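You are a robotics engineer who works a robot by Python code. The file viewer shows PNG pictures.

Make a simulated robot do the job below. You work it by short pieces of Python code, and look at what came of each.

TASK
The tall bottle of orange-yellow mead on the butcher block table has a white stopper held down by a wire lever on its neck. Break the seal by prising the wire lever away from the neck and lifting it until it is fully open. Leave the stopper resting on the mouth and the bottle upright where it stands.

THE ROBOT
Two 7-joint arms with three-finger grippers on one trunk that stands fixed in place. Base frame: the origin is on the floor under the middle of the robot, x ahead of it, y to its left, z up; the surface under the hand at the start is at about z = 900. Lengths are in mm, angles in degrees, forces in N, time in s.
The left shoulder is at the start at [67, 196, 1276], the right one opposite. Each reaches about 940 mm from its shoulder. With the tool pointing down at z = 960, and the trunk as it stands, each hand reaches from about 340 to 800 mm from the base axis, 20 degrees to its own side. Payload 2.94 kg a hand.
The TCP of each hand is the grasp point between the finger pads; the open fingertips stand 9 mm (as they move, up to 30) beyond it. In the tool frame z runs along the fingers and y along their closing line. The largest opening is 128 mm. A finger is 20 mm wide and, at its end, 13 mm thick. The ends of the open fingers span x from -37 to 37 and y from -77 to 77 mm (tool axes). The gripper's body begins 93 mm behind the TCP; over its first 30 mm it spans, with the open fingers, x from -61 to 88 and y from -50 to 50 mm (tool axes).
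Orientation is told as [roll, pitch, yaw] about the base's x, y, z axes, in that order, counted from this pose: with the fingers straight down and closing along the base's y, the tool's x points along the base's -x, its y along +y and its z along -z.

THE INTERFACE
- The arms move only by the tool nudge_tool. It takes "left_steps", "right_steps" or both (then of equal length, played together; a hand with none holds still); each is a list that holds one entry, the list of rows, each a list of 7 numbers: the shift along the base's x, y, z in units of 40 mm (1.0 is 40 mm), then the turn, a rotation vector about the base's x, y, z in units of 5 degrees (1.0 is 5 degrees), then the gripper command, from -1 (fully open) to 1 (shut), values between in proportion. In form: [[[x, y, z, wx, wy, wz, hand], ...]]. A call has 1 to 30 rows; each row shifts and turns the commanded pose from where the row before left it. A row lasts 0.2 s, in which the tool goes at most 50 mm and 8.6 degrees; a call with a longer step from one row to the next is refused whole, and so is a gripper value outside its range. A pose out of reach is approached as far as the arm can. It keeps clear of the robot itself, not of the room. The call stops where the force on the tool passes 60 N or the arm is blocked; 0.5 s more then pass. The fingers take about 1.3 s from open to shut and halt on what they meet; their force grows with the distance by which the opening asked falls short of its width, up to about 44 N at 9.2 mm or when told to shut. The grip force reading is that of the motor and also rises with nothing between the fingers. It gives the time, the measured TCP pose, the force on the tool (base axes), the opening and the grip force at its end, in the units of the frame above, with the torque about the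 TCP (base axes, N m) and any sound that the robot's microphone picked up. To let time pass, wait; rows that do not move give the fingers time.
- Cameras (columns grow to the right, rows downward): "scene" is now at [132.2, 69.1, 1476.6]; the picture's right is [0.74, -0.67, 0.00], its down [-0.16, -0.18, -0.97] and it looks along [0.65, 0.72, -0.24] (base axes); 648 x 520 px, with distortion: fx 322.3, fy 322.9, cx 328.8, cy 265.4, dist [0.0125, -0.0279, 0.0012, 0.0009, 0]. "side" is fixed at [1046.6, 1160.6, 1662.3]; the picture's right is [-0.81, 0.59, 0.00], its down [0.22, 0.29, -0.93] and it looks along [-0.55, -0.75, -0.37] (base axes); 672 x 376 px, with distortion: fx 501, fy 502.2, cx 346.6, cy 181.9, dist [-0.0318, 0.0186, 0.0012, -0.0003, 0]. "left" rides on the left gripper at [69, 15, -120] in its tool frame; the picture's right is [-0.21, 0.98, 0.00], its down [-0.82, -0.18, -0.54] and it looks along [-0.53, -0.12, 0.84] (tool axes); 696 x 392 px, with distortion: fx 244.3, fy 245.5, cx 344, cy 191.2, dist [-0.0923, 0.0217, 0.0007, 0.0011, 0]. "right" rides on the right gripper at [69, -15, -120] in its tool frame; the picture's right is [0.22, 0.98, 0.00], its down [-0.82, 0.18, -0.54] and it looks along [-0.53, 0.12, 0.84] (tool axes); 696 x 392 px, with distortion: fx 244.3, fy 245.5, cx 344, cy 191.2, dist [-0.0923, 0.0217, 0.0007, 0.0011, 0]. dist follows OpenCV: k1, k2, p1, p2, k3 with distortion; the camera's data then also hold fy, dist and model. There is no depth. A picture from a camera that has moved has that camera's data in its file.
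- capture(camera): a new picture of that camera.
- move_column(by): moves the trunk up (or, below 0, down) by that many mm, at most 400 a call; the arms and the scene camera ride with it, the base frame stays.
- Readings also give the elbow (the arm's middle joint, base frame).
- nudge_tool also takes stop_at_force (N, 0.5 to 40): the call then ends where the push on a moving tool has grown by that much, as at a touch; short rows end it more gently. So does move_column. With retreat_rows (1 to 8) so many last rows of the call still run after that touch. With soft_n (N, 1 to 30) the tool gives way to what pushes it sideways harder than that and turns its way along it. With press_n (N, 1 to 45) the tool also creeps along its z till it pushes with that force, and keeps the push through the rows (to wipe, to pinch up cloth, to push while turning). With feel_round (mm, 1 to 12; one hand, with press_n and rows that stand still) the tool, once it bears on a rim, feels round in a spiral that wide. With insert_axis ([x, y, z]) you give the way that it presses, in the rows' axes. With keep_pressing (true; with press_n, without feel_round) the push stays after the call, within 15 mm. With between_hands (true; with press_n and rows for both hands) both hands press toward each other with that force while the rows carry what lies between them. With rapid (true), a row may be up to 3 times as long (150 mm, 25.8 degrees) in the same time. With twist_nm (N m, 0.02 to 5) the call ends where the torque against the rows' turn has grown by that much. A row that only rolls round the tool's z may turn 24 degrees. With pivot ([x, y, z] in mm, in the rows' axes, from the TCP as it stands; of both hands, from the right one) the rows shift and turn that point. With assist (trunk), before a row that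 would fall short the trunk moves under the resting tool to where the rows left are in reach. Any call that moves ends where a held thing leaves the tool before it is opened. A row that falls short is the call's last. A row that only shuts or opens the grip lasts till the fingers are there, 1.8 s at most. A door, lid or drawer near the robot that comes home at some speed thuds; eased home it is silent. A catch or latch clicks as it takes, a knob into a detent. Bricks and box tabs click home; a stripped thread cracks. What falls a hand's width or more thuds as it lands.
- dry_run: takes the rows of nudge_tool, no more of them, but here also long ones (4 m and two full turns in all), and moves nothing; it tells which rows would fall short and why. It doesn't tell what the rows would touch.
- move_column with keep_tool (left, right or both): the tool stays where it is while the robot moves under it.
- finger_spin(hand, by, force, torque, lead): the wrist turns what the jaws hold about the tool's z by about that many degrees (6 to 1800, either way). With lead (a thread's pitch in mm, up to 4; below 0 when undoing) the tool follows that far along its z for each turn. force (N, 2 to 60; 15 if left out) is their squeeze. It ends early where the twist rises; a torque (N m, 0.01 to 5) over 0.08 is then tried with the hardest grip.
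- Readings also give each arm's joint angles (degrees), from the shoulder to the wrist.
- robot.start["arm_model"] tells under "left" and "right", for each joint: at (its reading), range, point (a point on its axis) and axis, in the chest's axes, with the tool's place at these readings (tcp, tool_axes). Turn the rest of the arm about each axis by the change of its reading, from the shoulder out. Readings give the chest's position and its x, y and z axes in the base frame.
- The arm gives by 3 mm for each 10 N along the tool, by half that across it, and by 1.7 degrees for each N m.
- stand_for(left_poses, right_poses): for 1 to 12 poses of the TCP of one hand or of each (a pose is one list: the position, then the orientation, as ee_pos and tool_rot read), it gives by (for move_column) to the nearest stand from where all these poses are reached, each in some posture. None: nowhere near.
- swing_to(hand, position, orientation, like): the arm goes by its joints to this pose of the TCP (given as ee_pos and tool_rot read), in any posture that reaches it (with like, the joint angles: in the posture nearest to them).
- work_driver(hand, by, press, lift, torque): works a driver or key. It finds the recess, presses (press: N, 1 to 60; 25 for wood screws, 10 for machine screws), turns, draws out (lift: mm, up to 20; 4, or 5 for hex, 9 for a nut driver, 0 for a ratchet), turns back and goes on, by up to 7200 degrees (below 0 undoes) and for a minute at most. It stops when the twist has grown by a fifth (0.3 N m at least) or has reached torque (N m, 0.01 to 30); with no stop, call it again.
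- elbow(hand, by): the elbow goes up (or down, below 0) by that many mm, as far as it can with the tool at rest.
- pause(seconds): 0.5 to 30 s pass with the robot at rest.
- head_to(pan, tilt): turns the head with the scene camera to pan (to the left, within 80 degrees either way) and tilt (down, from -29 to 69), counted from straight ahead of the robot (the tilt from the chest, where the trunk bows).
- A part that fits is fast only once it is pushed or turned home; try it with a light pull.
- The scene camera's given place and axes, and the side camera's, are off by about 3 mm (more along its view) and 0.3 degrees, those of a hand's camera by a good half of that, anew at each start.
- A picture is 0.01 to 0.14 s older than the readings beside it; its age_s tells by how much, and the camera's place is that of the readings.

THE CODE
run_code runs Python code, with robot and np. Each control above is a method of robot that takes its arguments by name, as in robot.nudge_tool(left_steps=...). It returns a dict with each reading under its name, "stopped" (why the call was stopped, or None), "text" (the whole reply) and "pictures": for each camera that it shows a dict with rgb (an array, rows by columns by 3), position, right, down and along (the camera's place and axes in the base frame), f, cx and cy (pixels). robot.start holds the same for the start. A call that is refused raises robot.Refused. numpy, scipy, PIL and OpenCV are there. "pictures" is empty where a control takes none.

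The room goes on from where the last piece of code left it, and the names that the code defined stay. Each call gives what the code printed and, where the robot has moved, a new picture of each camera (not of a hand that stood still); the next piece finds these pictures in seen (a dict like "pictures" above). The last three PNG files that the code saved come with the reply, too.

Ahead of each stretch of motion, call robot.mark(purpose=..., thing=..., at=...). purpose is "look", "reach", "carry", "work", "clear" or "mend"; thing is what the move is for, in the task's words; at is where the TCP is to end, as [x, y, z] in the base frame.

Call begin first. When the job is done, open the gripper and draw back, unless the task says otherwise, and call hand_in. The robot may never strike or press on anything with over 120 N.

Request:
begin()

```text
The code runs in /workdir/runs/start0.
time_s: 0.0
left_ee_pos: [224.7, 252.4, 1438.1]
left_tool_rot: [0.0, 0.0, 0.0]
left_force: [0.8, 0.1, 0.5]
left_ft_torque: [0.01, -0.01, 0.0]
left_width: 127.9
left_gripper_force: 0.0
left_joint angles: [53.1, 130.3, 22.9, 114.1, -25.1, 115.2, -127.2]
left_elbow: [36.8, 478.9, 1508.4]
right_ee_pos: [408.8, 57.4, 1371.3]
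right_tool_rot: [0.0, 0.0, 0.0]
right_force: [1.1, 0.5, -0.2]
right_ft_torque: [0.03, 0.01, 0.01]
right_width: 128.1
right_gripper_force: 0.1
right_joint angles: [129.9, 42.2, -53.8, 95.5, -61.0, 113.5, -86.9]
right_elbow: [395.2, -244.2, 1460.9]
trunk travel left (down, up): [-484.0, 63.0]
chest position: [29.2, -0.5, 1280.2]
chest axes: [[0.9411, 0.0004, -0.3381], [-0.0004, 1.0, 0.0], [0.3381, 0.0001, 0.9411]]
head pan, tilt: [47.7, 14.2]
at 0 s; pictures: scene, right, left, side
```

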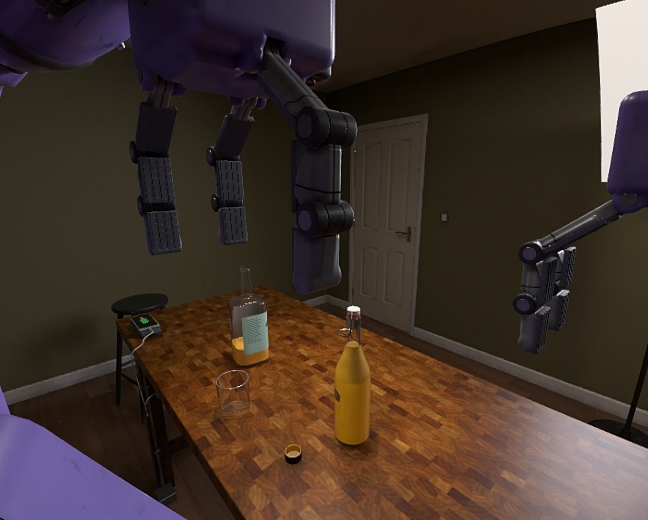

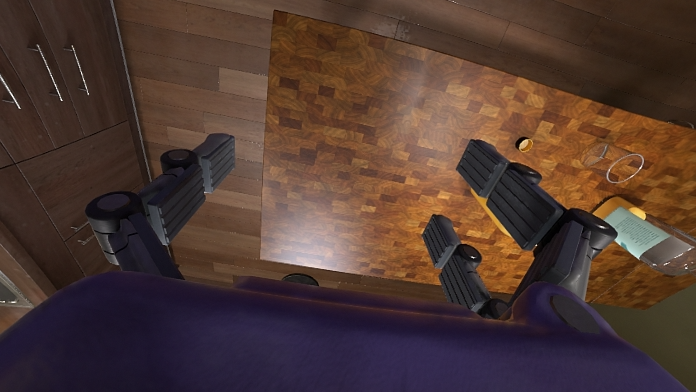

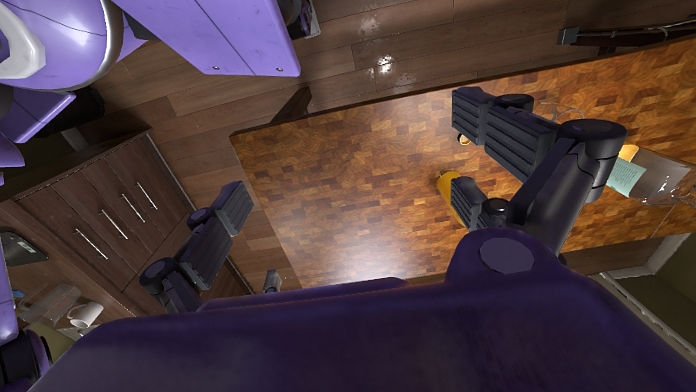

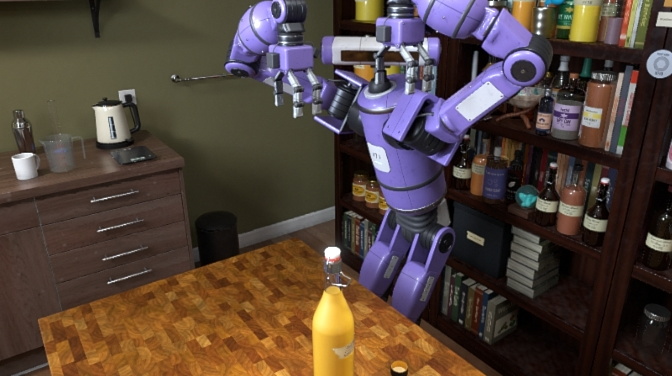

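```python
import cv2, json
from PIL import Image
S=robot.start
print(S.keys())
for k,p in S['pictures'].items():
    print(k,{a:(b if a!='rgb' else b.shape) for a,b in p.items()})
print(S['arm_model'])
def crop(p,x0,y0,x1,y1,s,name):
    im=p['rgb'] if isinstance(p,dict) else p
    c=cv2.resize(np.ascontiguousarray(im[y0:y1,x0:x1]),None,fx=s,fy=s,interpolation=cv2.INTER_CUBIC)
    Image.fromarray(c).save(name)
crop(S['pictures']['scene'],320,295,390,365,12,'a.png')
crop(S['pictures']['side'],300,238,370,308,12,'b.png')
```

```text
dict_keys(['stopped', 'text', 'time_s', 'left_ee_pos', 'left_tool_rot', 'left_force', 'left_ft_torque', 'left_width', 'left_gripper_force', 'left_joint angles', 'left_elbow', 'right_ee_pos', 'right_tool_rot', 'right_force', 'right_ft_torque', 'right_width', 'right_gripper_force', 'right_joint angles', 'right_elbow', 'trunk travel left (down, up)', 'chest position', 'chest axes', 'head pan, tilt', 'pictures', 'arm_model'])
scene {'position': array([ 132.2,   69.1, 1476.6]), 'right': array([ 0.74  , -0.6726,  0.    ]), 'down': array([-0.1645, -0.181 , -0.9696]), 'along': array([ 0.6522,  0.7175, -0.2446]), 'f': 322.3, 'cx': 328.8, 'cy': 265.4, 'fy': 322.9, 'dist': array([ 0.0125, -0.0279,  0.0012,  0.0009,  0.    ]), 'model': 'radial', 'age_s': 0.092, 'rgb': (520, 648, 3)}
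right {'position': array([ 340.5,   44.6, 1491.3]), 'right': array([-0.216 ,  0.9764,  0.001 ]), 'down': array([0.8221, 0.1813, 0.5397]), 'along': array([ 0.5268,  0.1174, -0.8418]), 'f': 244.3, 'cx': 344.0, 'cy': 191.2, 'fy': 245.5, 'dist': array([-0.0923,  0.0217,  0.0007,  0.0011,  0.    ]), 'model': 'radial', 'age_s': 0.107, 'rgb': (392, 696, 3)}
left {'position': array([ 155.2,  268.1, 1556.4]), 'right': array([ 2.132e-01,  9.770e-01, -6.000e-04]), 'down': array([ 0.8212, -0.1789,  0.5417]), 'along': array([ 0.5292, -0.116 , -0.8406]), 'f': 244.3, 'cx': 344.0, 'cy': 191.2, 'fy': 245.5, 'dist': array([-0.0923,  0.0217,  0.0007,  0.0011,  0.    ]), 'model': 'radial', 'age_s': 0.11, 'rgb': (392, 696, 3)}
side {'position': array([1046.6, 1160.6, 1662.3]), 'right': array([-0.8074,  0.59  ,  0.    ]), 'down': array([ 0.2154,  0.2948, -0.931 ]), 'along': array([-0.5493, -0.7517, -0.3651]), 'f': 501.0, 'cx': 346.6, 'cy': 181.9, 'fy': 502.2, 'dist': array([-0.0318,  0.0186,  0.0012, -0.0003,  0.    ]), 'model': 'radial', 'age_s': 0.11, 'rgb': (376, 672, 3)}
{'left': {'at': [53.13, 130.33, 22.93, 114.13, -25.11, 115.16, -127.18], 'range': [[-66.0, 170.0], [-23.0, 147.0], [-147.0, 147.0], [2.0, 144.0], [-164.0, 164.0], [-115.0, 115.0], [-172.0, 172.0]], 'point': [[20.0, 125.6, 0.0], [37.3, 196.0, 8.2], [2.9, 284.3, 62.5], [-68.9, 477.1, 216.2], [-34.5, 417.2, 304.3], [50.3, 252.5, 438.1], [68.9, 252.5, 386.3]], 'axis': [[0.0, -0.9553, -0.2955], [0.6, -0.2364, 0.7643], [0.3144, -0.8088, -0.497], [0.9113, 0.4038, -0.0806], [-0.3712, 0.7209, -0.5853], [0.7496, 0.6047, 0.2693], [-0.3382, 0.0001, 0.9411]], 'slides': [False, False, False, False, False, False, False], 'tcp': [130.8, 252.4, 214.1], 'tool_axes': [[-0.9411, -0.0004, -0.3382], [-0.0004, 1.0, -0.0002], [0.3382, -0.0001, -0.9411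]]}, 'right': {'at': [129.86, 42.16, -53.81, 95.46, -61.0, 113.55, -86.87], 'range': [[-66.0, 170.0], [-23.0, 147.0], [-147.0, 147.0], [2.0, 144.0], [-164.0, 164.0], [-115.0, 115.0], [-172.0, 172.0]], 'point': [[20.0, -125.6, 0.0], [36.6, -188.1, 33.8], [112.6, -213.4, 108.0], [286.2, -244.4, 294.5], [287.9, -150.5, 355.6], [246.2, 58.6, 437.6], [264.8, 58.6, 385.8]], 'axis': [[0.0, -0.9553, 0.2955], [0.6409, -0.2268, -0.7334], [0.6959, -0.2317, 0.6798], [-0.7086, -0.3756, 0.5974], [-0.1825, 0.9153, 0.3589], [-0.9397, -0.055, -0.3376], [0.3381, 0.0, -0.9411]], 'slides': [False, False, False, False, False, False, False], 'tcp': [326.7, 58.6, 213.6], 'tool_axes': [[-0.9411, -0.0004, -0.3381], [-0.0003, 1.0, -0.0001], [0.3381, 0.0, -0.9411]]}}
at 0 s; pictures: a.png, b.png
```

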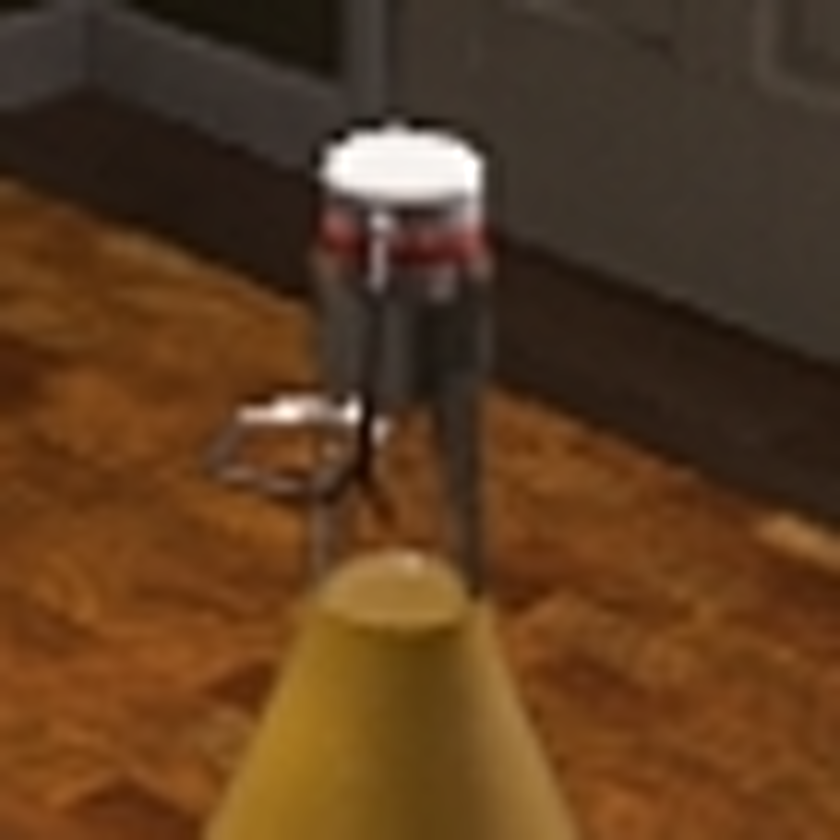

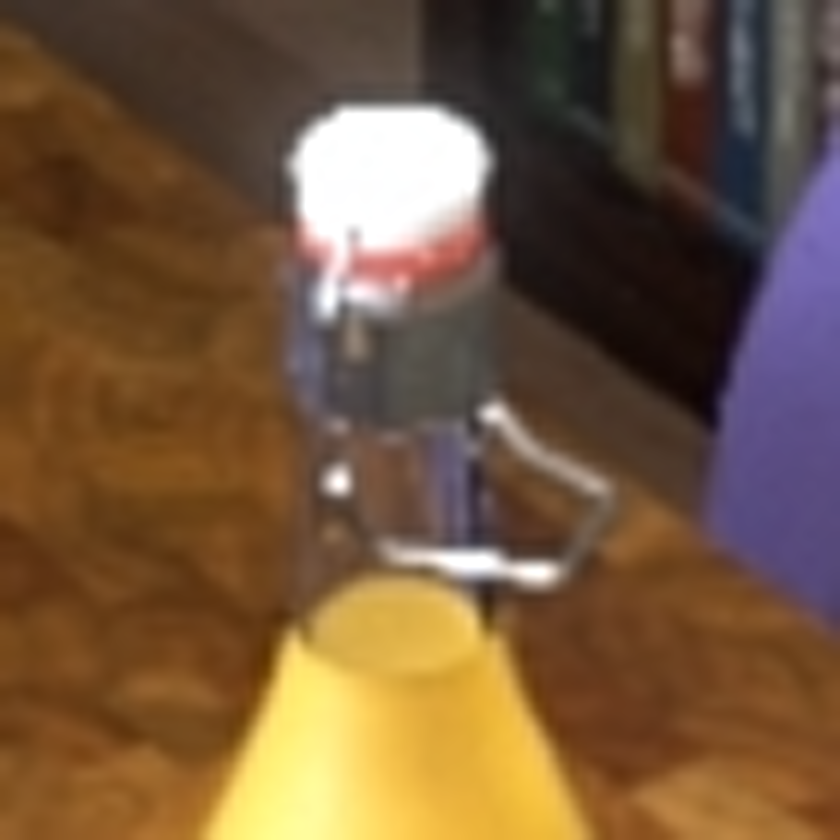

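```python
def K(p): return np.array([[p['f'],0,p['cx']],[0,p['fy'],p['cy']],[0,0,1.]])
def Rm(p): return np.array([p['right'],p['down'],p['along']])
def ray(p,uv):
    n=cv2.undistortPointsIter(np.array([[uv]],float),K(p),np.array(p['dist'],float),None,None,(3,100,1e-9))[0,0]
    d=Rm(p).T@np.array([n[0],n[1],1]); return np.array(p['position'],float),d/np.linalg.norm(d)
def proj(p,X):
    X=np.atleast_2d(np.array(X,float)); c=(X-p['position'])@Rm(p).T
    return cv2.projectPoints(c,np.zeros(3),np.zeros(3),K(p),np.array(p['dist'],float))[0][:,0]
def tri(obs):
    A=np.zeros((3,3));b=np.zeros(3);rs=[]
    for p,uv in obs:
        o,d=ray(p,uv);M=np.eye(3)-np.outer(d,d);A+=M;b+=M@o;rs.append((o,M))
    X=np.linalg.solve(A,b);return X.round(1),[round(float(np.linalg.norm(M@(X-o))),1) for o,M in rs]
def onz(p,uv,z):
    o,d=ray(p,uv);return (o+d*(z-o[2])/d[2]).round(1)
P0=S['pictures'];sc=P0['scene'];sd=P0['side']
a=lambda u,v:(320+(u+.5)/12-.5,295+(v+.5)/12-.5)
b=lambda u,v:(300+(u+.5)/12-.5,238+(v+.5)/12-.5)
print('top',tri([(sc,a(402,165)),(sd,b(390,155))]))
print('liq',tri([(sc,a(393,592)),(sd,b(396,625))]))
print('tipA',tri([(sc,a(245,412)),(sd,b(560,577))]))
print('tipB',tri([(sc,a(210,468)),(sd,b(612,492))]))
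print('bendB',tri([(sc,a(320,497)),(sd,b(492,412))]))
print('base',onz(sc,(352,435),900), onz(sc,(352,445),900))
print('cap',tri([(sc,(293,450)),(sd,(399,366)),(P0['right'],(526,145))]))
print('glass',onz(sc,(234,410),900),'bottle2',onz(sc,(251,358),900))
crop(sc,200,250,420,480,4,'a.png')
crop(P0['right'],420,100,696,300,4,'b.png')
crop(P0['left'],420,70,696,270,4,'c.png')
```

```text
top (array([ 601.7,  508.5, 1221.4]), [0.5, 0.5])
liq (array([ 601.3,  508.2, 1139.1]), [0.6, 0.6])
tipA (array([ 596. ,  542.6, 1164. ]), [0.1, 0.1])
tipB (array([ 575.7,  529.5, 1164.2]), [0.7, 0.7])
bendB (array([ 579.2,  504.3, 1166.8]), [1.4, 1.4])
base [606.7 509.6 900. ] [584.8 488.6 900. ]
cap (array([461.8, 550.9, 920.6]), [2.7, 2.5, 5.0])
glass [439.6 779.  900. ] bottle2 [603.4 983.4 900. ]
at 0 s; pictures: a.png, b.png, c.png
```

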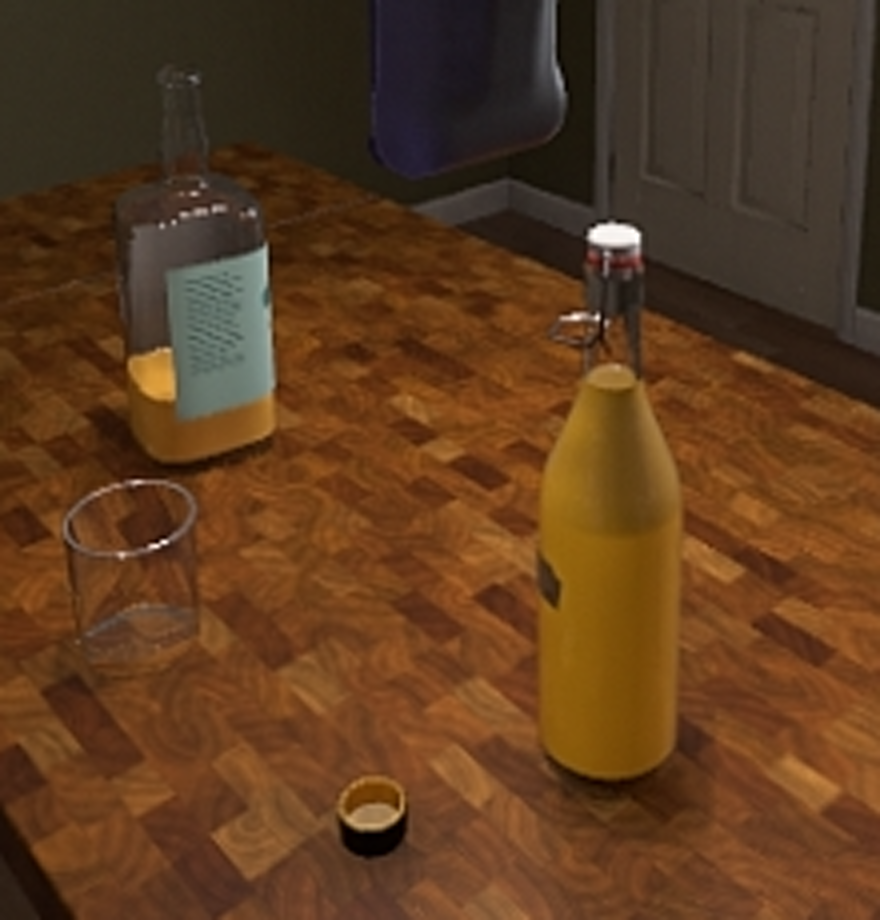

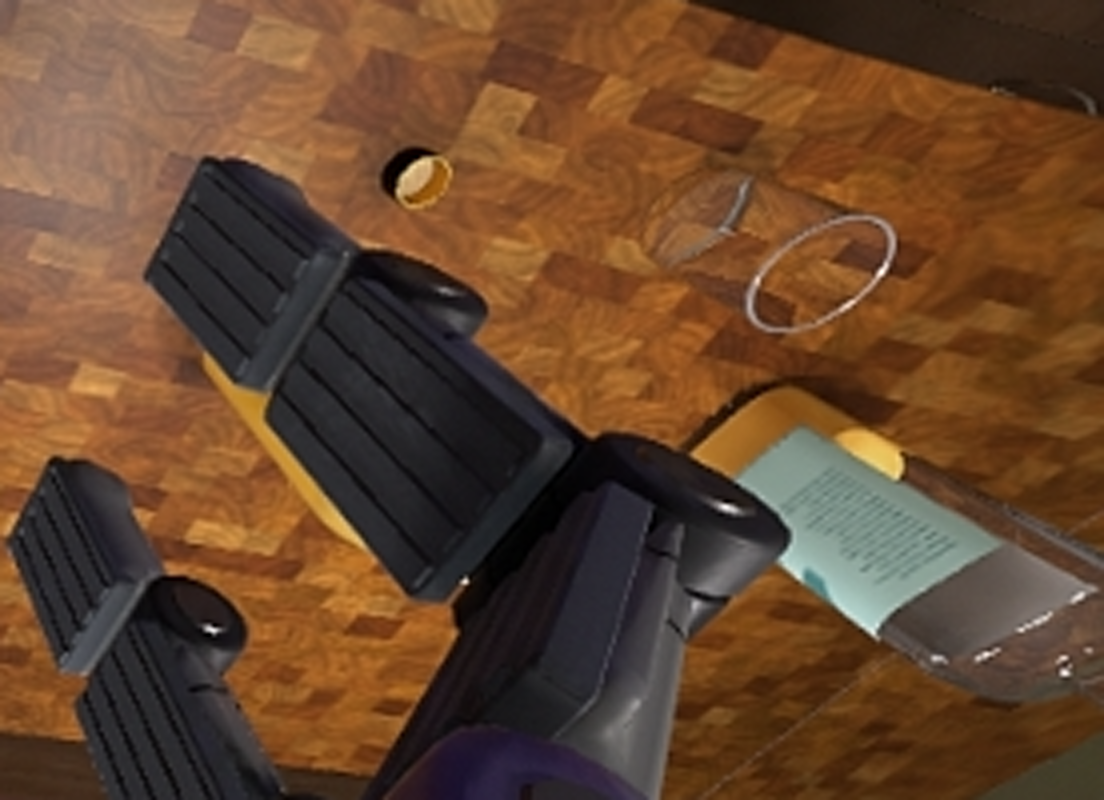

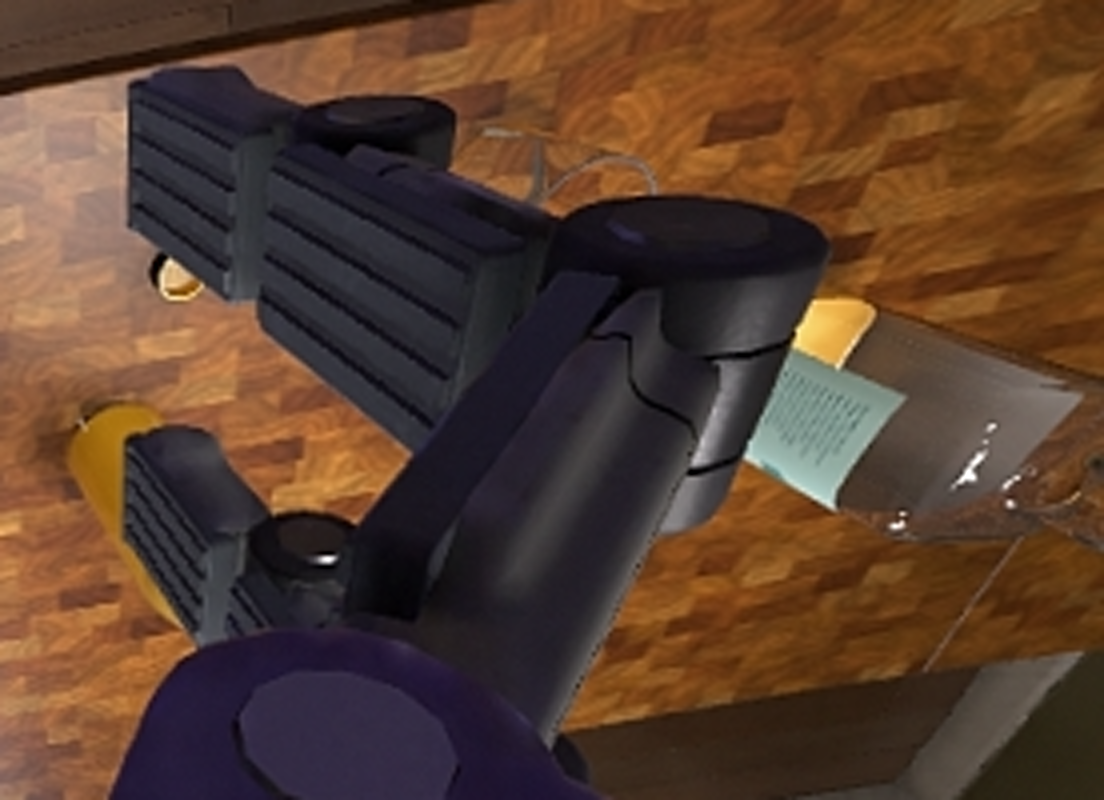

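```python
from scipy.spatial.transform import Rotation as Rot, Slerp
from scipy.optimize import least_squares
R0=np.diag([-1.,1,-1])
def rpy2R(r): return Rot.from_euler('xyz',r,degrees=True).as_matrix()@R0
def R2rpy(R): return Rot.from_matrix(R@R0.T).as_euler('xyz',degrees=True)
def mkR(z,y):
    z=np.array(z,float);z/=np.linalg.norm(z);y=np.array(y,float);y-=z*(y@z);y/=np.linalg.norm(y);return np.c_[np.cross(y,z),y,z]
def dirv(az,el=0): az,el=np.radians([az,el]);return np.array([np.cos(az)*np.cos(el),np.sin(az)*np.cos(el),np.sin(el)])
B=np.array([601.5,508.3,0])
# profile from the side cam
im=sd['rgb'].astype(float)
for z in range(1140,990,-10):
    u,v=proj(sd,B+[0,0,z])[0]
    if v>375: break
    row=im[int(round(v)),300:370]
    m=(row[:,0]>185)&(row[:,1]>135)
    idx=np.where(m)[0]
    d=(B+[0,0,z]-sd['position'])@sd['along']
    print(z,round(u,1),round(v,1),idx.min()+300,idx.max()+300,round((idx.max()-idx.min()+1)*d/501,1))
for z in (1050,1000,950,910):
    d=(B+[0,0,z]-sc['position'])@sc['along'];print(z,proj(sc,B+[0,0,z]),d/322.3)
AM=S['arm_model']
def fk(hand,q,st=S):
    m=AM[hand];R=np.eye(3);t=np.zeros(3);pts=[]
    for i in range(7):
        p=np.array(m['point'][i]);ax=np.array(m['axis'][i]);ax=ax/np.linalg.norm(ax)
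        pts.append(R@p+t)
        Ri=Rot.from_rotvec(ax*np.radians(q[i]-m['at'][i])).as_matrix()
        t=R@(p-Ri@p)+t;R=R@Ri
    C=np.array(st['chest axes']).T;c=np.array(st['chest position'])
    return C@(R@np.array(m['tcp'])+t)+c, C@R@np.array(m['tool_axes']).T, np.array([C@p+c for p in pts])
for h in ('left','right'):
    p,R,pts=fk(h,S[h+'_joint angles']);print(p,R.round(2),pts.round())
for az in (45,53,60):
  for el in (0,-10,-20):
    for z in (1000,1020):
      R=mkR(dirv(az,el),dirv(az+90))
      r=robot.stand_for(right_poses=[list(B+[0,0,z])+list(R2rpy(R))])
      print(az,el,z,r['text'][:200])
```

```text
1140 332.8 289.3 327 339 24.0
1130 332.9 293.9 323 342 37.1
1120 332.9 298.5 321 344 44.7
1110 333.0 303.0 319 346 52.3
1100 333.0 307.5 316 348 61.9
1090 333.1 311.9 315 351 69.7
1080 333.1 316.3 313 352 75.6
1070 333.2 320.7 312 353 79.7
1060 333.2 325.1 312 353 80.0
1050 333.3 329.4 312 353 80.3
1040 333.3 333.7 312 353 80.6
1030 333.4 337.9 312 352 79.0
1020 333.4 342.1 313 350 73.5
1010 333.5 346.3 313 364 101.0
1000 333.5 350.4 307 368 120.9
1050 [[351.93117859 380.04208032]] 2.25116295376978
1000 [[351.56894459 399.46656455]] 2.289108966801117
950 [[351.21778515 418.25507165]] 2.3270549798324547
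910 [[350.94376464 432.83858196]] 2.3574117902575242
[ 224.66204405  252.19349846 1437.4070604 ] [[-1. -0. -0.]
 [-0.  1. -0.]
 [ 0. -0. -1.]] [[  48.  125. 1273.]
 [  67.  196. 1275.]
 [  53.  284. 1338.]
 [  37.  477. 1507.]
 [ 100.  417. 1578.]
 [ 225.  252. 1675.]
 [ 225.  252. 1620.]]
[ 408.71837899   58.28310753 1371.08528691] [[-1. -0.  0.]
 [-0.  1.  0.]
 [-0.  0. -1.]] [[  48. -126. 1273.]
 [  75. -189. 1300.]
 [ 172. -214. 1344.]
 [ 398. -245. 1461.]
 [ 420. -151. 1518.]
 [ 408.   58. 1609.]
 [ 408.   58. 1554.]]
solution.py:74: UserWarning: Gimbal lock detected. Setting third angle to zero since it is not possible to uniquely determine all angles.
45 0 1000 by: -100.0
45 0 1020 by: None
45 -10 1000 by: None
45 -10 1020 by: None
45 -20 1000 by: None
45 -20 1020 by: None
53 0 1000 by: -300.0
53 0 1020 by: -300.0
53 -10 1000 by: -200.0
53 -10 1020 by: -200.0
53 -20 1000 by: -200.0
53 -20 1020 by: -200.0
60 0 1000 by: -300.0
60 0 1020 by: -300.0
60 -10 1000 by: -200.0
60 -10 1020 by: -200.0
60 -20 1000 by: -200.0
60 -20 1020 by: -200.0
at 0 s; pictures: scene, side
```

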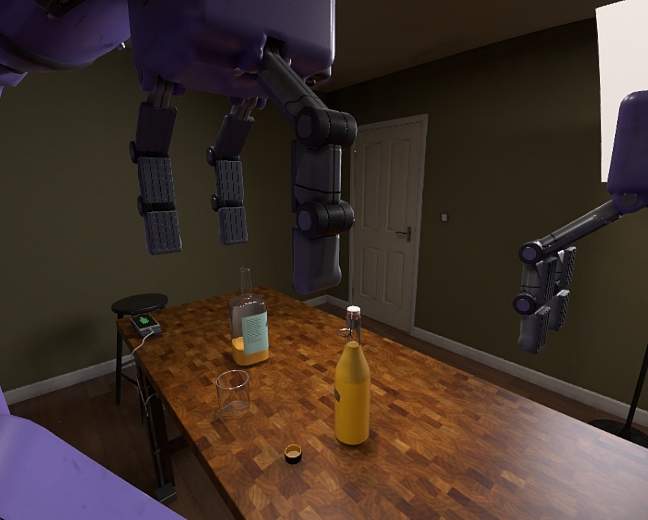

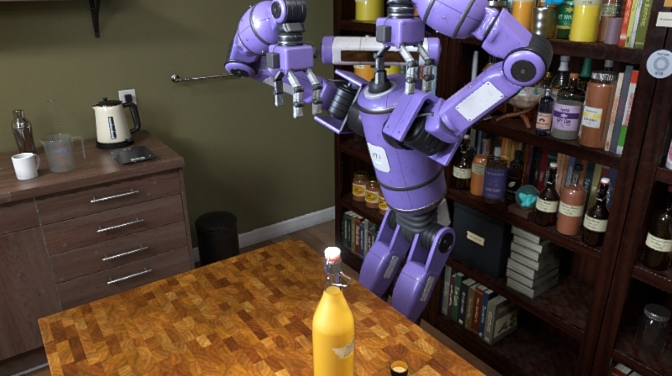

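```python
import warnings;warnings.filterwarnings('ignore')
print([onz(P0['left'],uv,900) for uv in [(230,136),(450,88),(690,41)]])
print([onz(P0['right'],uv,900) for uv in [(274,10),(261,259),(690,124)]])
def ik(hand,pos,R,q0,st=S,w=0.02):
    rg=np.array(AM[hand]['range'],float)
    q0=np.clip(np.array(q0,float),rg[:,0]+.5,rg[:,1]-.5)
    def f(q):
        p,Rq,_=fk(hand,q,st)
        return np.r_[p-pos,300*Rot.from_matrix(Rq@R.T).as_rotvec(),w*(q-q0)]
    r=least_squares(f,q0,bounds=(rg[:,0],rg[:,1]));return r.x,np.linalg.norm(r.fun[:3]),np.degrees(np.linalg.norm(r.fun[3:6])/300)
def stz(dz): return {'chest axes':S['chest axes'],'chest position':np.array(S['chest position'])+[0,0,dz]}
for dz in (0,-100,-200):
 for az,el,z in ((53,-15,1030),(53,-5,1030),(58,-10,1030)):
  for sg in (1,-1):
    R=mkR(dirv(az,el),sg*dirv(az+90))
    q,e,ea=ik('right',B+[0,0,z],R,S['right_joint angles'],stz(dz))
    print(dz,az,el,z,sg,q.round(),round(e,1),round(ea,1),fk('right',q,stz(dz))[2][[1,3,5]].round().tolist())
for az,el,z in ((53,-15,1030),(53,-5,1030),(58,-10,1030),(58,-15,1040),(65,-10,1030)):
  for sg in (1,-1):
    R=mkR(dirv(az,el),sg*dirv(az+90))
    print(az,el,z,sg,robot.stand_for(right_poses=[list(B+[0,0,z])+list(R2rpy(R))])['text'])
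```

```text
[array([ 316.6, -101.1,  900. ]), array([318.5, 511.7, 900. ]), array([ 322.8, 1092.2,  900. ])]
[array([ 316.8, -105.8,  900. ]), array([1053.5, -100.7,  900. ]), array([305.9, 976.5, 900. ])]
0 53 -15 1030 1 [  81.  -22.  -33.   38. -164.   17. -172.] 9.0 3.8 [[74.0, -194.0, 1283.0], [301.0, 35.0, 1110.0], [485.0, 317.0, 1092.0]]
0 53 -15 1030 -1 [  80.  -23.  -30.   39. -164.   18.    4.] 8.4 3.7 [[74.0, -194.0, 1282.0], [296.0, 36.0, 1105.0], [484.0, 315.0, 1091.0]]
0 53 -5 1030 1 [  81.  -23.  -34.   30. -164.   -0. -172.] 12.2 4.4 [[74.0, -194.0, 1283.0], [296.0, 39.0, 1108.0], [485.0, 311.0, 1049.0]]
0 53 -5 1030 -1 [  74.  -23.  -30.   40. -164.    5.   -1.] 9.4 3.4 [[73.0, -194.0, 1280.0], [282.0, 27.0, 1080.0], [475.0, 303.0, 1050.0]]
0 58 -10 1030 1 [  78.  -21.  -36.   40. -164.   11. -172.] 0.6 0.3 [[74.0, -194.0, 1282.0], [299.0, 25.0, 1095.0], [479.0, 309.0, 1071.0]]
0 58 -10 1030 -1 [  76.  -23.  -30.   40. -160.   12.   -4.] 0.1 0.0 [[73.0, -194.0, 1281.0], [288.0, 31.0, 1089.0], [477.0, 309.0, 1071.0]]
-100 53 -15 1030 1 [ 112.   -5.  -84.   53. -164.   28.  -97.] 1.9 1.0 [[77.0, -190.0, 1193.0], [384.0, 4.0, 1159.0], [465.0, 326.0, 1097.0]]
-100 53 -15 1030 -1 [ 111.   -5.  -83.   53. -164.   28.   81.] 1.9 1.0 [[77.0, -190.0, 1193.0], [384.0, 4.0, 1154.0], [465.0, 326.0, 1097.0]]
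-100 53 -5 1030 1 [  81.  -19.  -31.   50. -164.   18. -172.] 10.9 5.3 [[74.0, -194.0, 1183.0], [312.0, 21.0, 1008.0], [488.0, 306.0, 1053.0]]
-100 53 -5 1030 -1 [  77.  -23.  -24.   51. -164.   19.   -3.] 9.6 4.5 [[73.0, -194.0, 1181.0], [293.0, 31.0, 995.0], [483.0, 304.0, 1048.0]]
-100 58 -10 1030 1 [  82.  -19.  -31.   53. -164.   26. -172.] 1.0 0.5 [[74.0, -194.0, 1183.0], [313.0, 22.0, 1010.0], [480.0, 308.0, 1072.0]]
-100 58 -10 1030 -1 [  79.  -23.  -25.   53. -164.   27.   -1.] 0.9 0.4 [[74.0, -194.0, 1182.0], [298.0, 32.0, 1003.0], [480.0, 308.0, 1071.0]]
-200 53 -15 1030 1 [ 119.   -1.  -78.   58. -151.   32. -108.] 0.0 0.0 [[76.0, -190.0, 1096.0], [391.0, -4.0, 1111.0], [463.0, 325.0, 1092.0]]
-200 53 -15 1030 -1 [  98.  -13.  -40.   57. -164.   42.   32.] 0.0 0.0 [[76.0, -192.0, 1088.0], [357.0, 20.0, 991.0], [463.0, 325.0, 1092.0]]
-200 53 -5 1030 1 [ 108.   -3.  -63.   57. -164.   30. -119.] 8.8 4.5 [[77.0, -191.0, 1092.0], [390.0, -10.0, 1046.0], [473.0, 316.0, 1073.0]]
-200 53 -5 1030 -1 [ 107.   -4.  -62.   57. -164.   30.   60.] 8.8 4.5 [[77.0, -191.0, 1092.0], [390.0, -10.0, 1043.0], [473.0, 316.0, 1073.0]]
-200 58 -10 1030 1 [ 112.   -0.  -71.   59. -160.   26. -113.] 0.0 0.0 [[77.0, -190.0, 1093.0], [398.0, -19.0, 1071.0], [477.0, 309.0, 1071.0]]
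-200 58 -10 1030 -1 [  89.  -20.  -25.   58. -164.   37.    9.] 0.0 0.0 [[75.0, -193.0, 1085.0], [327.0, 34.0, 948.0], [477.0, 309.0, 1071.0]]
53 -15 1030 1 by: -200.0
53 -15 1030 -1 by: -200.0
53 -5 1030 1 by: -200.0
53 -5 1030 -1 by: -300.0
58 -10 1030 1 by: -200.0
58 -10 1030 -1 by: -300.0
58 -15 1040 1 by: -200.0
58 -15 1040 -1 by: -200.0
65 -10 1030 1 by: -300.0
65 -10 1030 -1 by: -200.0
at 0 s; pictures: scene, side
```

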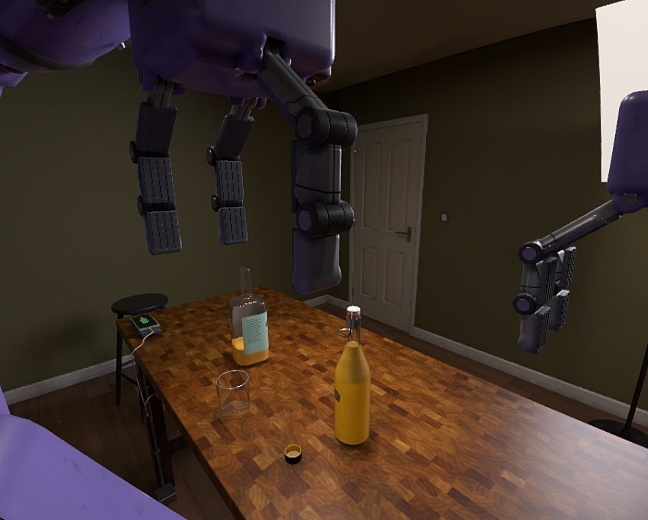

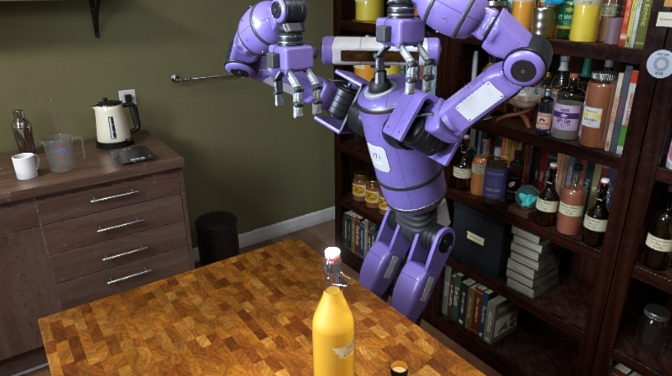

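```python
for az in (58,66,74):
  for el,z in ((-10,1040),(-20,1040),(-30,1040),(0,1040)):
    out=[]
    for sg in (1,-1):
        R=mkR(dirv(az,el),sg*dirv(az+90))
        out.append(robot.stand_for(right_poses=[list(B+[0,0,z])+list(R2rpy(R))])['text'])
    print(az,el,z,out)
rng=np.random.default_rng(0)
def multi(hand,pos,R,st,n=25):
    rg=np.array(AM[hand]['range'],float);res=[]
    for i in range(n):
        q,e,ea=ik(hand,pos,R,rng.uniform(rg[:,0],rg[:,1]),st,0.003)
        if e<.5 and ea<.3: res.append((fk(hand,q,st)[2][3].round().tolist(),q.round().tolist()))
    return sorted(res,key=lambda r:r[0][2])
for r in multi('right',B+[0,0,1030],mkR(dirv(64,-10),dirv(154)),stz(-200)): print(r)
U=dirv(121);V=dirv(31);Z=np.array([0,0,1.])
print()
for r in multi('left',B+U*45+Z*1220,mkR(V,dirv(121,75)),stz(-200)): print(r)
```

```text
58 -10 1040 ['by: -200.0', 'by: -300.0']
58 -20 1040 ['by: -200.0', 'by: -200.0']
58 -30 1040 ['by: -100.0', 'by: None']
58 0 1040 ['by: -300.0', 'by: -300.0']
66 -10 1040 ['by: -300.0', 'by: -200.0']
66 -20 1040 ['by: -200.0', 'by: -300.0']
66 -30 1040 ['by: -200.0', 'by: -200.0']
66 0 1040 ['by: -300.0', 'by: -200.0']
74 -10 1040 ['by: -200.0', 'by: -300.0']
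74 -20 1040 ['by: -200.0', 'by: -200.0']
74 -30 1040 ['by: -200.0', 'by: -100.0']
74 0 1040 ['by: -300.0', 'by: -300.0']
([316.0, 44.0, 945.0], [88.0, -23.0, -15.0, 56.0, 27.0, -38.0, -12.0])
([316.0, 44.0, 945.0], [88.0, -23.0, -15.0, 56.0, 27.0, -38.0, -12.0])
([316.0, 44.0, 945.0], [88.0, -23.0, -15.0, 56.0, 27.0, -38.0, -12.0])
([358.0, 8.0, 970.0], [94.0, -13.0, -34.0, 56.0, 34.0, -32.0, 7.0])
([361.0, 6.0, 973.0], [94.0, -12.0, -36.0, 56.0, -146.0, 31.0, -172.0])
([361.0, 6.0, 973.0], [94.0, -12.0, -36.0, 56.0, -146.0, 31.0, -172.0])
([364.0, 3.0, 976.0], [95.0, -11.0, -38.0, 56.0, 34.0, -31.0, 10.0])
([386.0, -14.0, 1009.0], [101.0, -5.0, -51.0, 56.0, -144.0, 26.0, -155.0])
([394.0, -20.0, 1030.0], [104.0, -3.0, -58.0, 57.0, 36.0, -23.0, 34.0])
([396.0, -22.0, 1039.0], [106.0, -2.0, -61.0, 57.0, 35.0, -22.0, 38.0])
([397.0, -23.0, 1041.0], [106.0, -2.0, -62.0, 57.0, -145.0, 21.0, -141.0])
([402.0, -26.0, 1075.0], [112.0, 1.0, -72.0, 57.0, 31.0, -18.0, 57.0])
([402.0, -25.0, 1096.0], [116.0, 2.0, -79.0, 57.0, -155.0, 16.0, -109.0])
([399.0, -21.0, 1123.0], [121.0, 3.0, -88.0, 57.0, 14.0, -14.0, 92.0])
([395.0, -17.0, 1137.0], [124.0, 3.0, -92.0, 57.0, 7.0, -13.0, 105.0])
([382.0, -3.0, 1170.0], [130.0, 2.0, -104.0, 57.0, -13.0, -13.0, 138.0])

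([214.0, 498.0, 933.0], [42.0, 61.0, 32.0, 118.0, -164.0, 78.0, 133.0])
([214.0, 498.0, 933.0], [42.0, 61.0, 32.0, 118.0, -164.0, 78.0, 133.0])
([415.0, 221.0, 954.0], [85.0, 17.0, 60.0, 120.0, -7.0, -83.0, -112.0])
([146.0, 545.0, 1003.0], [29.0, 77.0, 30.0, 118.0, -159.0, 72.0, 153.0])
([435.0, 119.0, 1089.0], [111.0, 7.0, 82.0, 121.0, 164.0, 77.0, 38.0])
([435.0, 119.0, 1089.0], [111.0, 7.0, 82.0, 121.0, 164.0, 77.0, 38.0])
([65.0, 547.0, 1165.0], [142.0, 121.0, -110.0, 121.0, 20.0, -58.0, 5.0])
([65.0, 550.0, 1171.0], [-41.0, 100.0, 74.0, 115.0, 22.0, -58.0, 7.0])
([60.0, 544.0, 1195.0], [-66.0, 101.0, 95.0, 115.0, 20.0, -57.0, 12.0])
([58.0, 539.0, 1196.0], [112.0, 121.0, -83.0, 121.0, -159.0, 56.0, -168.0])
([57.0, 538.0, 1201.0], [108.0, 121.0, -79.0, 121.0, 21.0, -56.0, 13.0])
([55.0, 534.0, 1211.0], [98.0, 121.0, -70.0, 121.0, 21.0, -55.0, 15.0])
([55.0, 533.0, 1214.0], [95.0, 121.0, -68.0, 121.0, 21.0, -55.0, 16.0])
([53.0, 477.0, 1307.0], [46.0, 134.0, -33.0, 119.0, 19.0, -48.0, 40.0])
([71.0, 413.0, 1367.0], [30.0, 147.0, -30.0, 118.0, 12.0, -43.0, 62.0])
([71.0, 413.0, 1367.0], [30.0, 147.0, -30.0, 118.0, 12.0, -43.0, 62.0])
([71.0, 413.0, 1367.0], [30.0, 147.0, -30.0, 118.0, 12.0, -43.0, 62.0])
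([271.0, 167.0, 1412.0], [169.0, 27.0, 131.0, 120.0, 163.0, 54.0, -36.0])
([263.0, 175.0, 1418.0], [170.0, 29.0, 132.0, 120.0, 164.0, 53.0, -39.0])
([263.0, 175.0, 1418.0], [170.0, 29.0, 132.0, 120.0, 164.0, 53.0, -39.0])
at 0 s; pictures: scene, side
```

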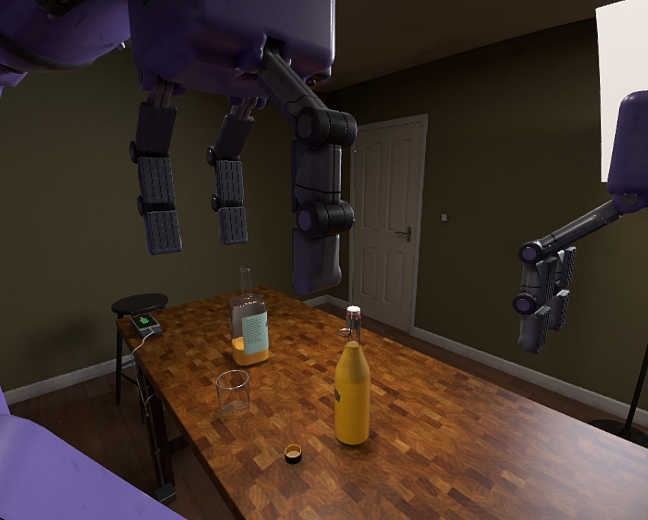

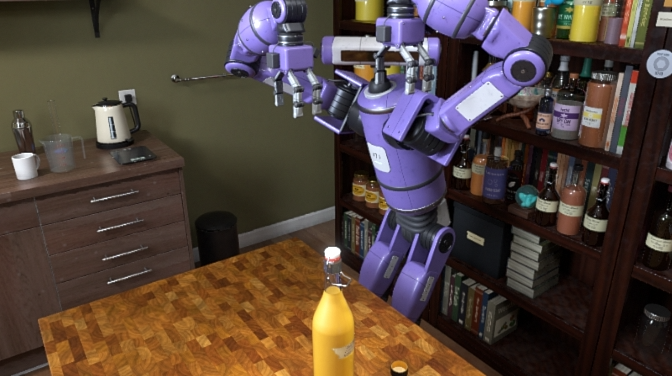

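```python
def ony(p,uv,y):
    o,d=ray(p,uv);return (o+d*(y-o[1])/d[1]).round(1)
crop(sd,330,60,530,340,4,'a.png')
c=(255*(P0['left']['rgb']/255.)**.6).astype(np.uint8)
crop(c,0,0,400,180,3,'b.png')
for y in (120,160): print([ony(sd,uv,y) for uv in [(447,240),(415,315)]])
print(onz(P0['left'],(308,88),0),onz(P0['left'],(298,88),0),onz(P0['left'],(311,98),0),onz(P0['left'],(562,36),0))
print(proj(P0['left'],[[250,0,450],[150,0,450],[100,100,500],[300,200,200],[300,-200,200]]))
```

```text
[array([-145.6,  120. ,  840.9]), array([-11.4, 120. , 587.3])]
[array([-99.8, 160. , 872.5]), array([ 29.3, 160. , 628.6])]
[365.7  -2.2   0. ] [352.  -61.5   0. ] [426.7  -0.7   0. ] [ 370. 1497.    0.]
[[287.29822197  79.1715729 ]
 [279.61529218  54.01706361]
 [297.36169812  33.83055061]
 [337.2667891   72.89145844]
 [264.40200964  91.15705486]]
at 0 s; pictures: a.png, b.png
```

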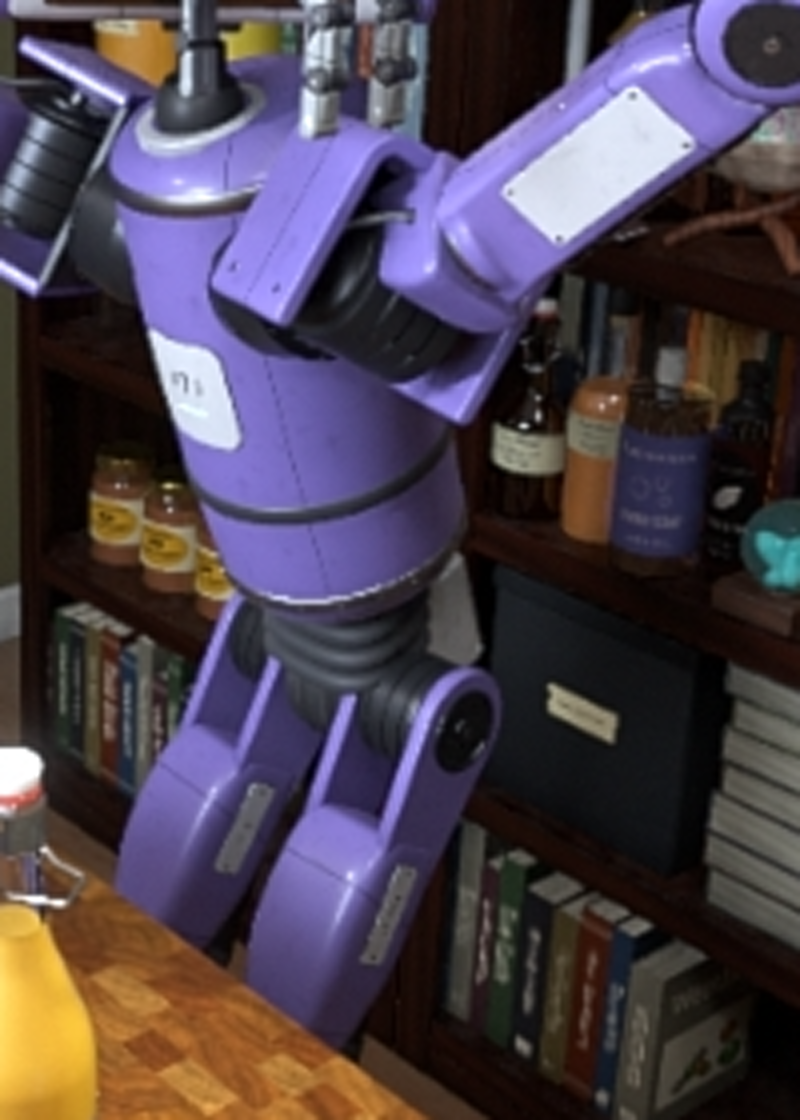

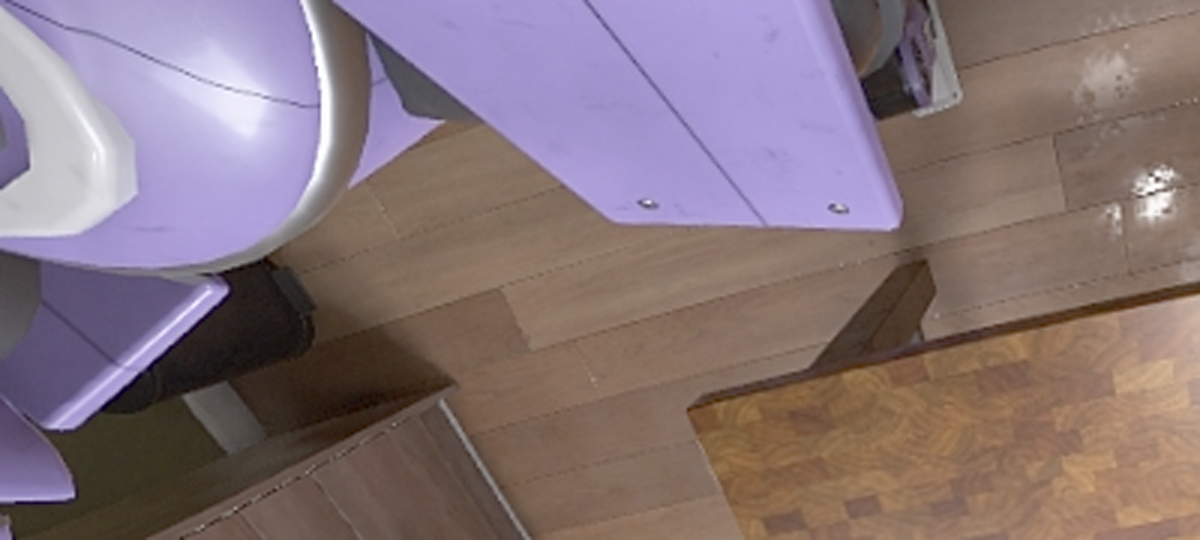

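```python
robot.mark(purpose="reach",thing="tall bottle of mead",at=[409,57,1171])
r=robot.move_column(by=-200);print(r['text']);st=r
```

```text
time_s: 2.2
left_ee_pos: [224.2, 252.3, 1307.4]
left_tool_rot: [0.1, 0.0, 0.0]
left_force: [-0.1, 0.2, 0.5]
left_ft_torque: [-0.01, -0.01, -0.02]
left_width: 127.9
left_gripper_force: 0.1
left_joint angles: [79.9, 142.0, 7.6, 115.7, -19.6, 115.3, -133.4]
left_elbow: [18.4, 456.4, 1377.8]
right_ee_pos: [444.2, 59.7, 1178.3]
right_tool_rot: [0.2, 9.1, 0.0]
right_force: [0.0, 0.1, -0.3]
right_ft_torque: [0.02, -0.02, -0.01]
right_width: 128.1
right_gripper_force: 0.0
right_joint angles: [131.7, 41.9, -51.5, 96.5, -61.1, 115.1, -84.4]
right_elbow: [459.6, -239.8, 1256.8]
right hand out of reach, approached as far as the arm can: row 1 (row 1: the arm would meet the robot's body; short by 69.0 mm and 0.0 degrees)
trunk travel left (down, up): [-353.0, 194.0]
chest position: [64.5, -0.5, 1146.9]
chest axes: [[0.8498, 0.0, -0.5271], [0.0, 1.0, 0.0], [0.5271, 0.0, 0.8498]]
head pan, tilt: [47.7, 14.2]
the right hand was carried 36.0 mm aside
at 2 s; pictures: scene, right, left, side
```

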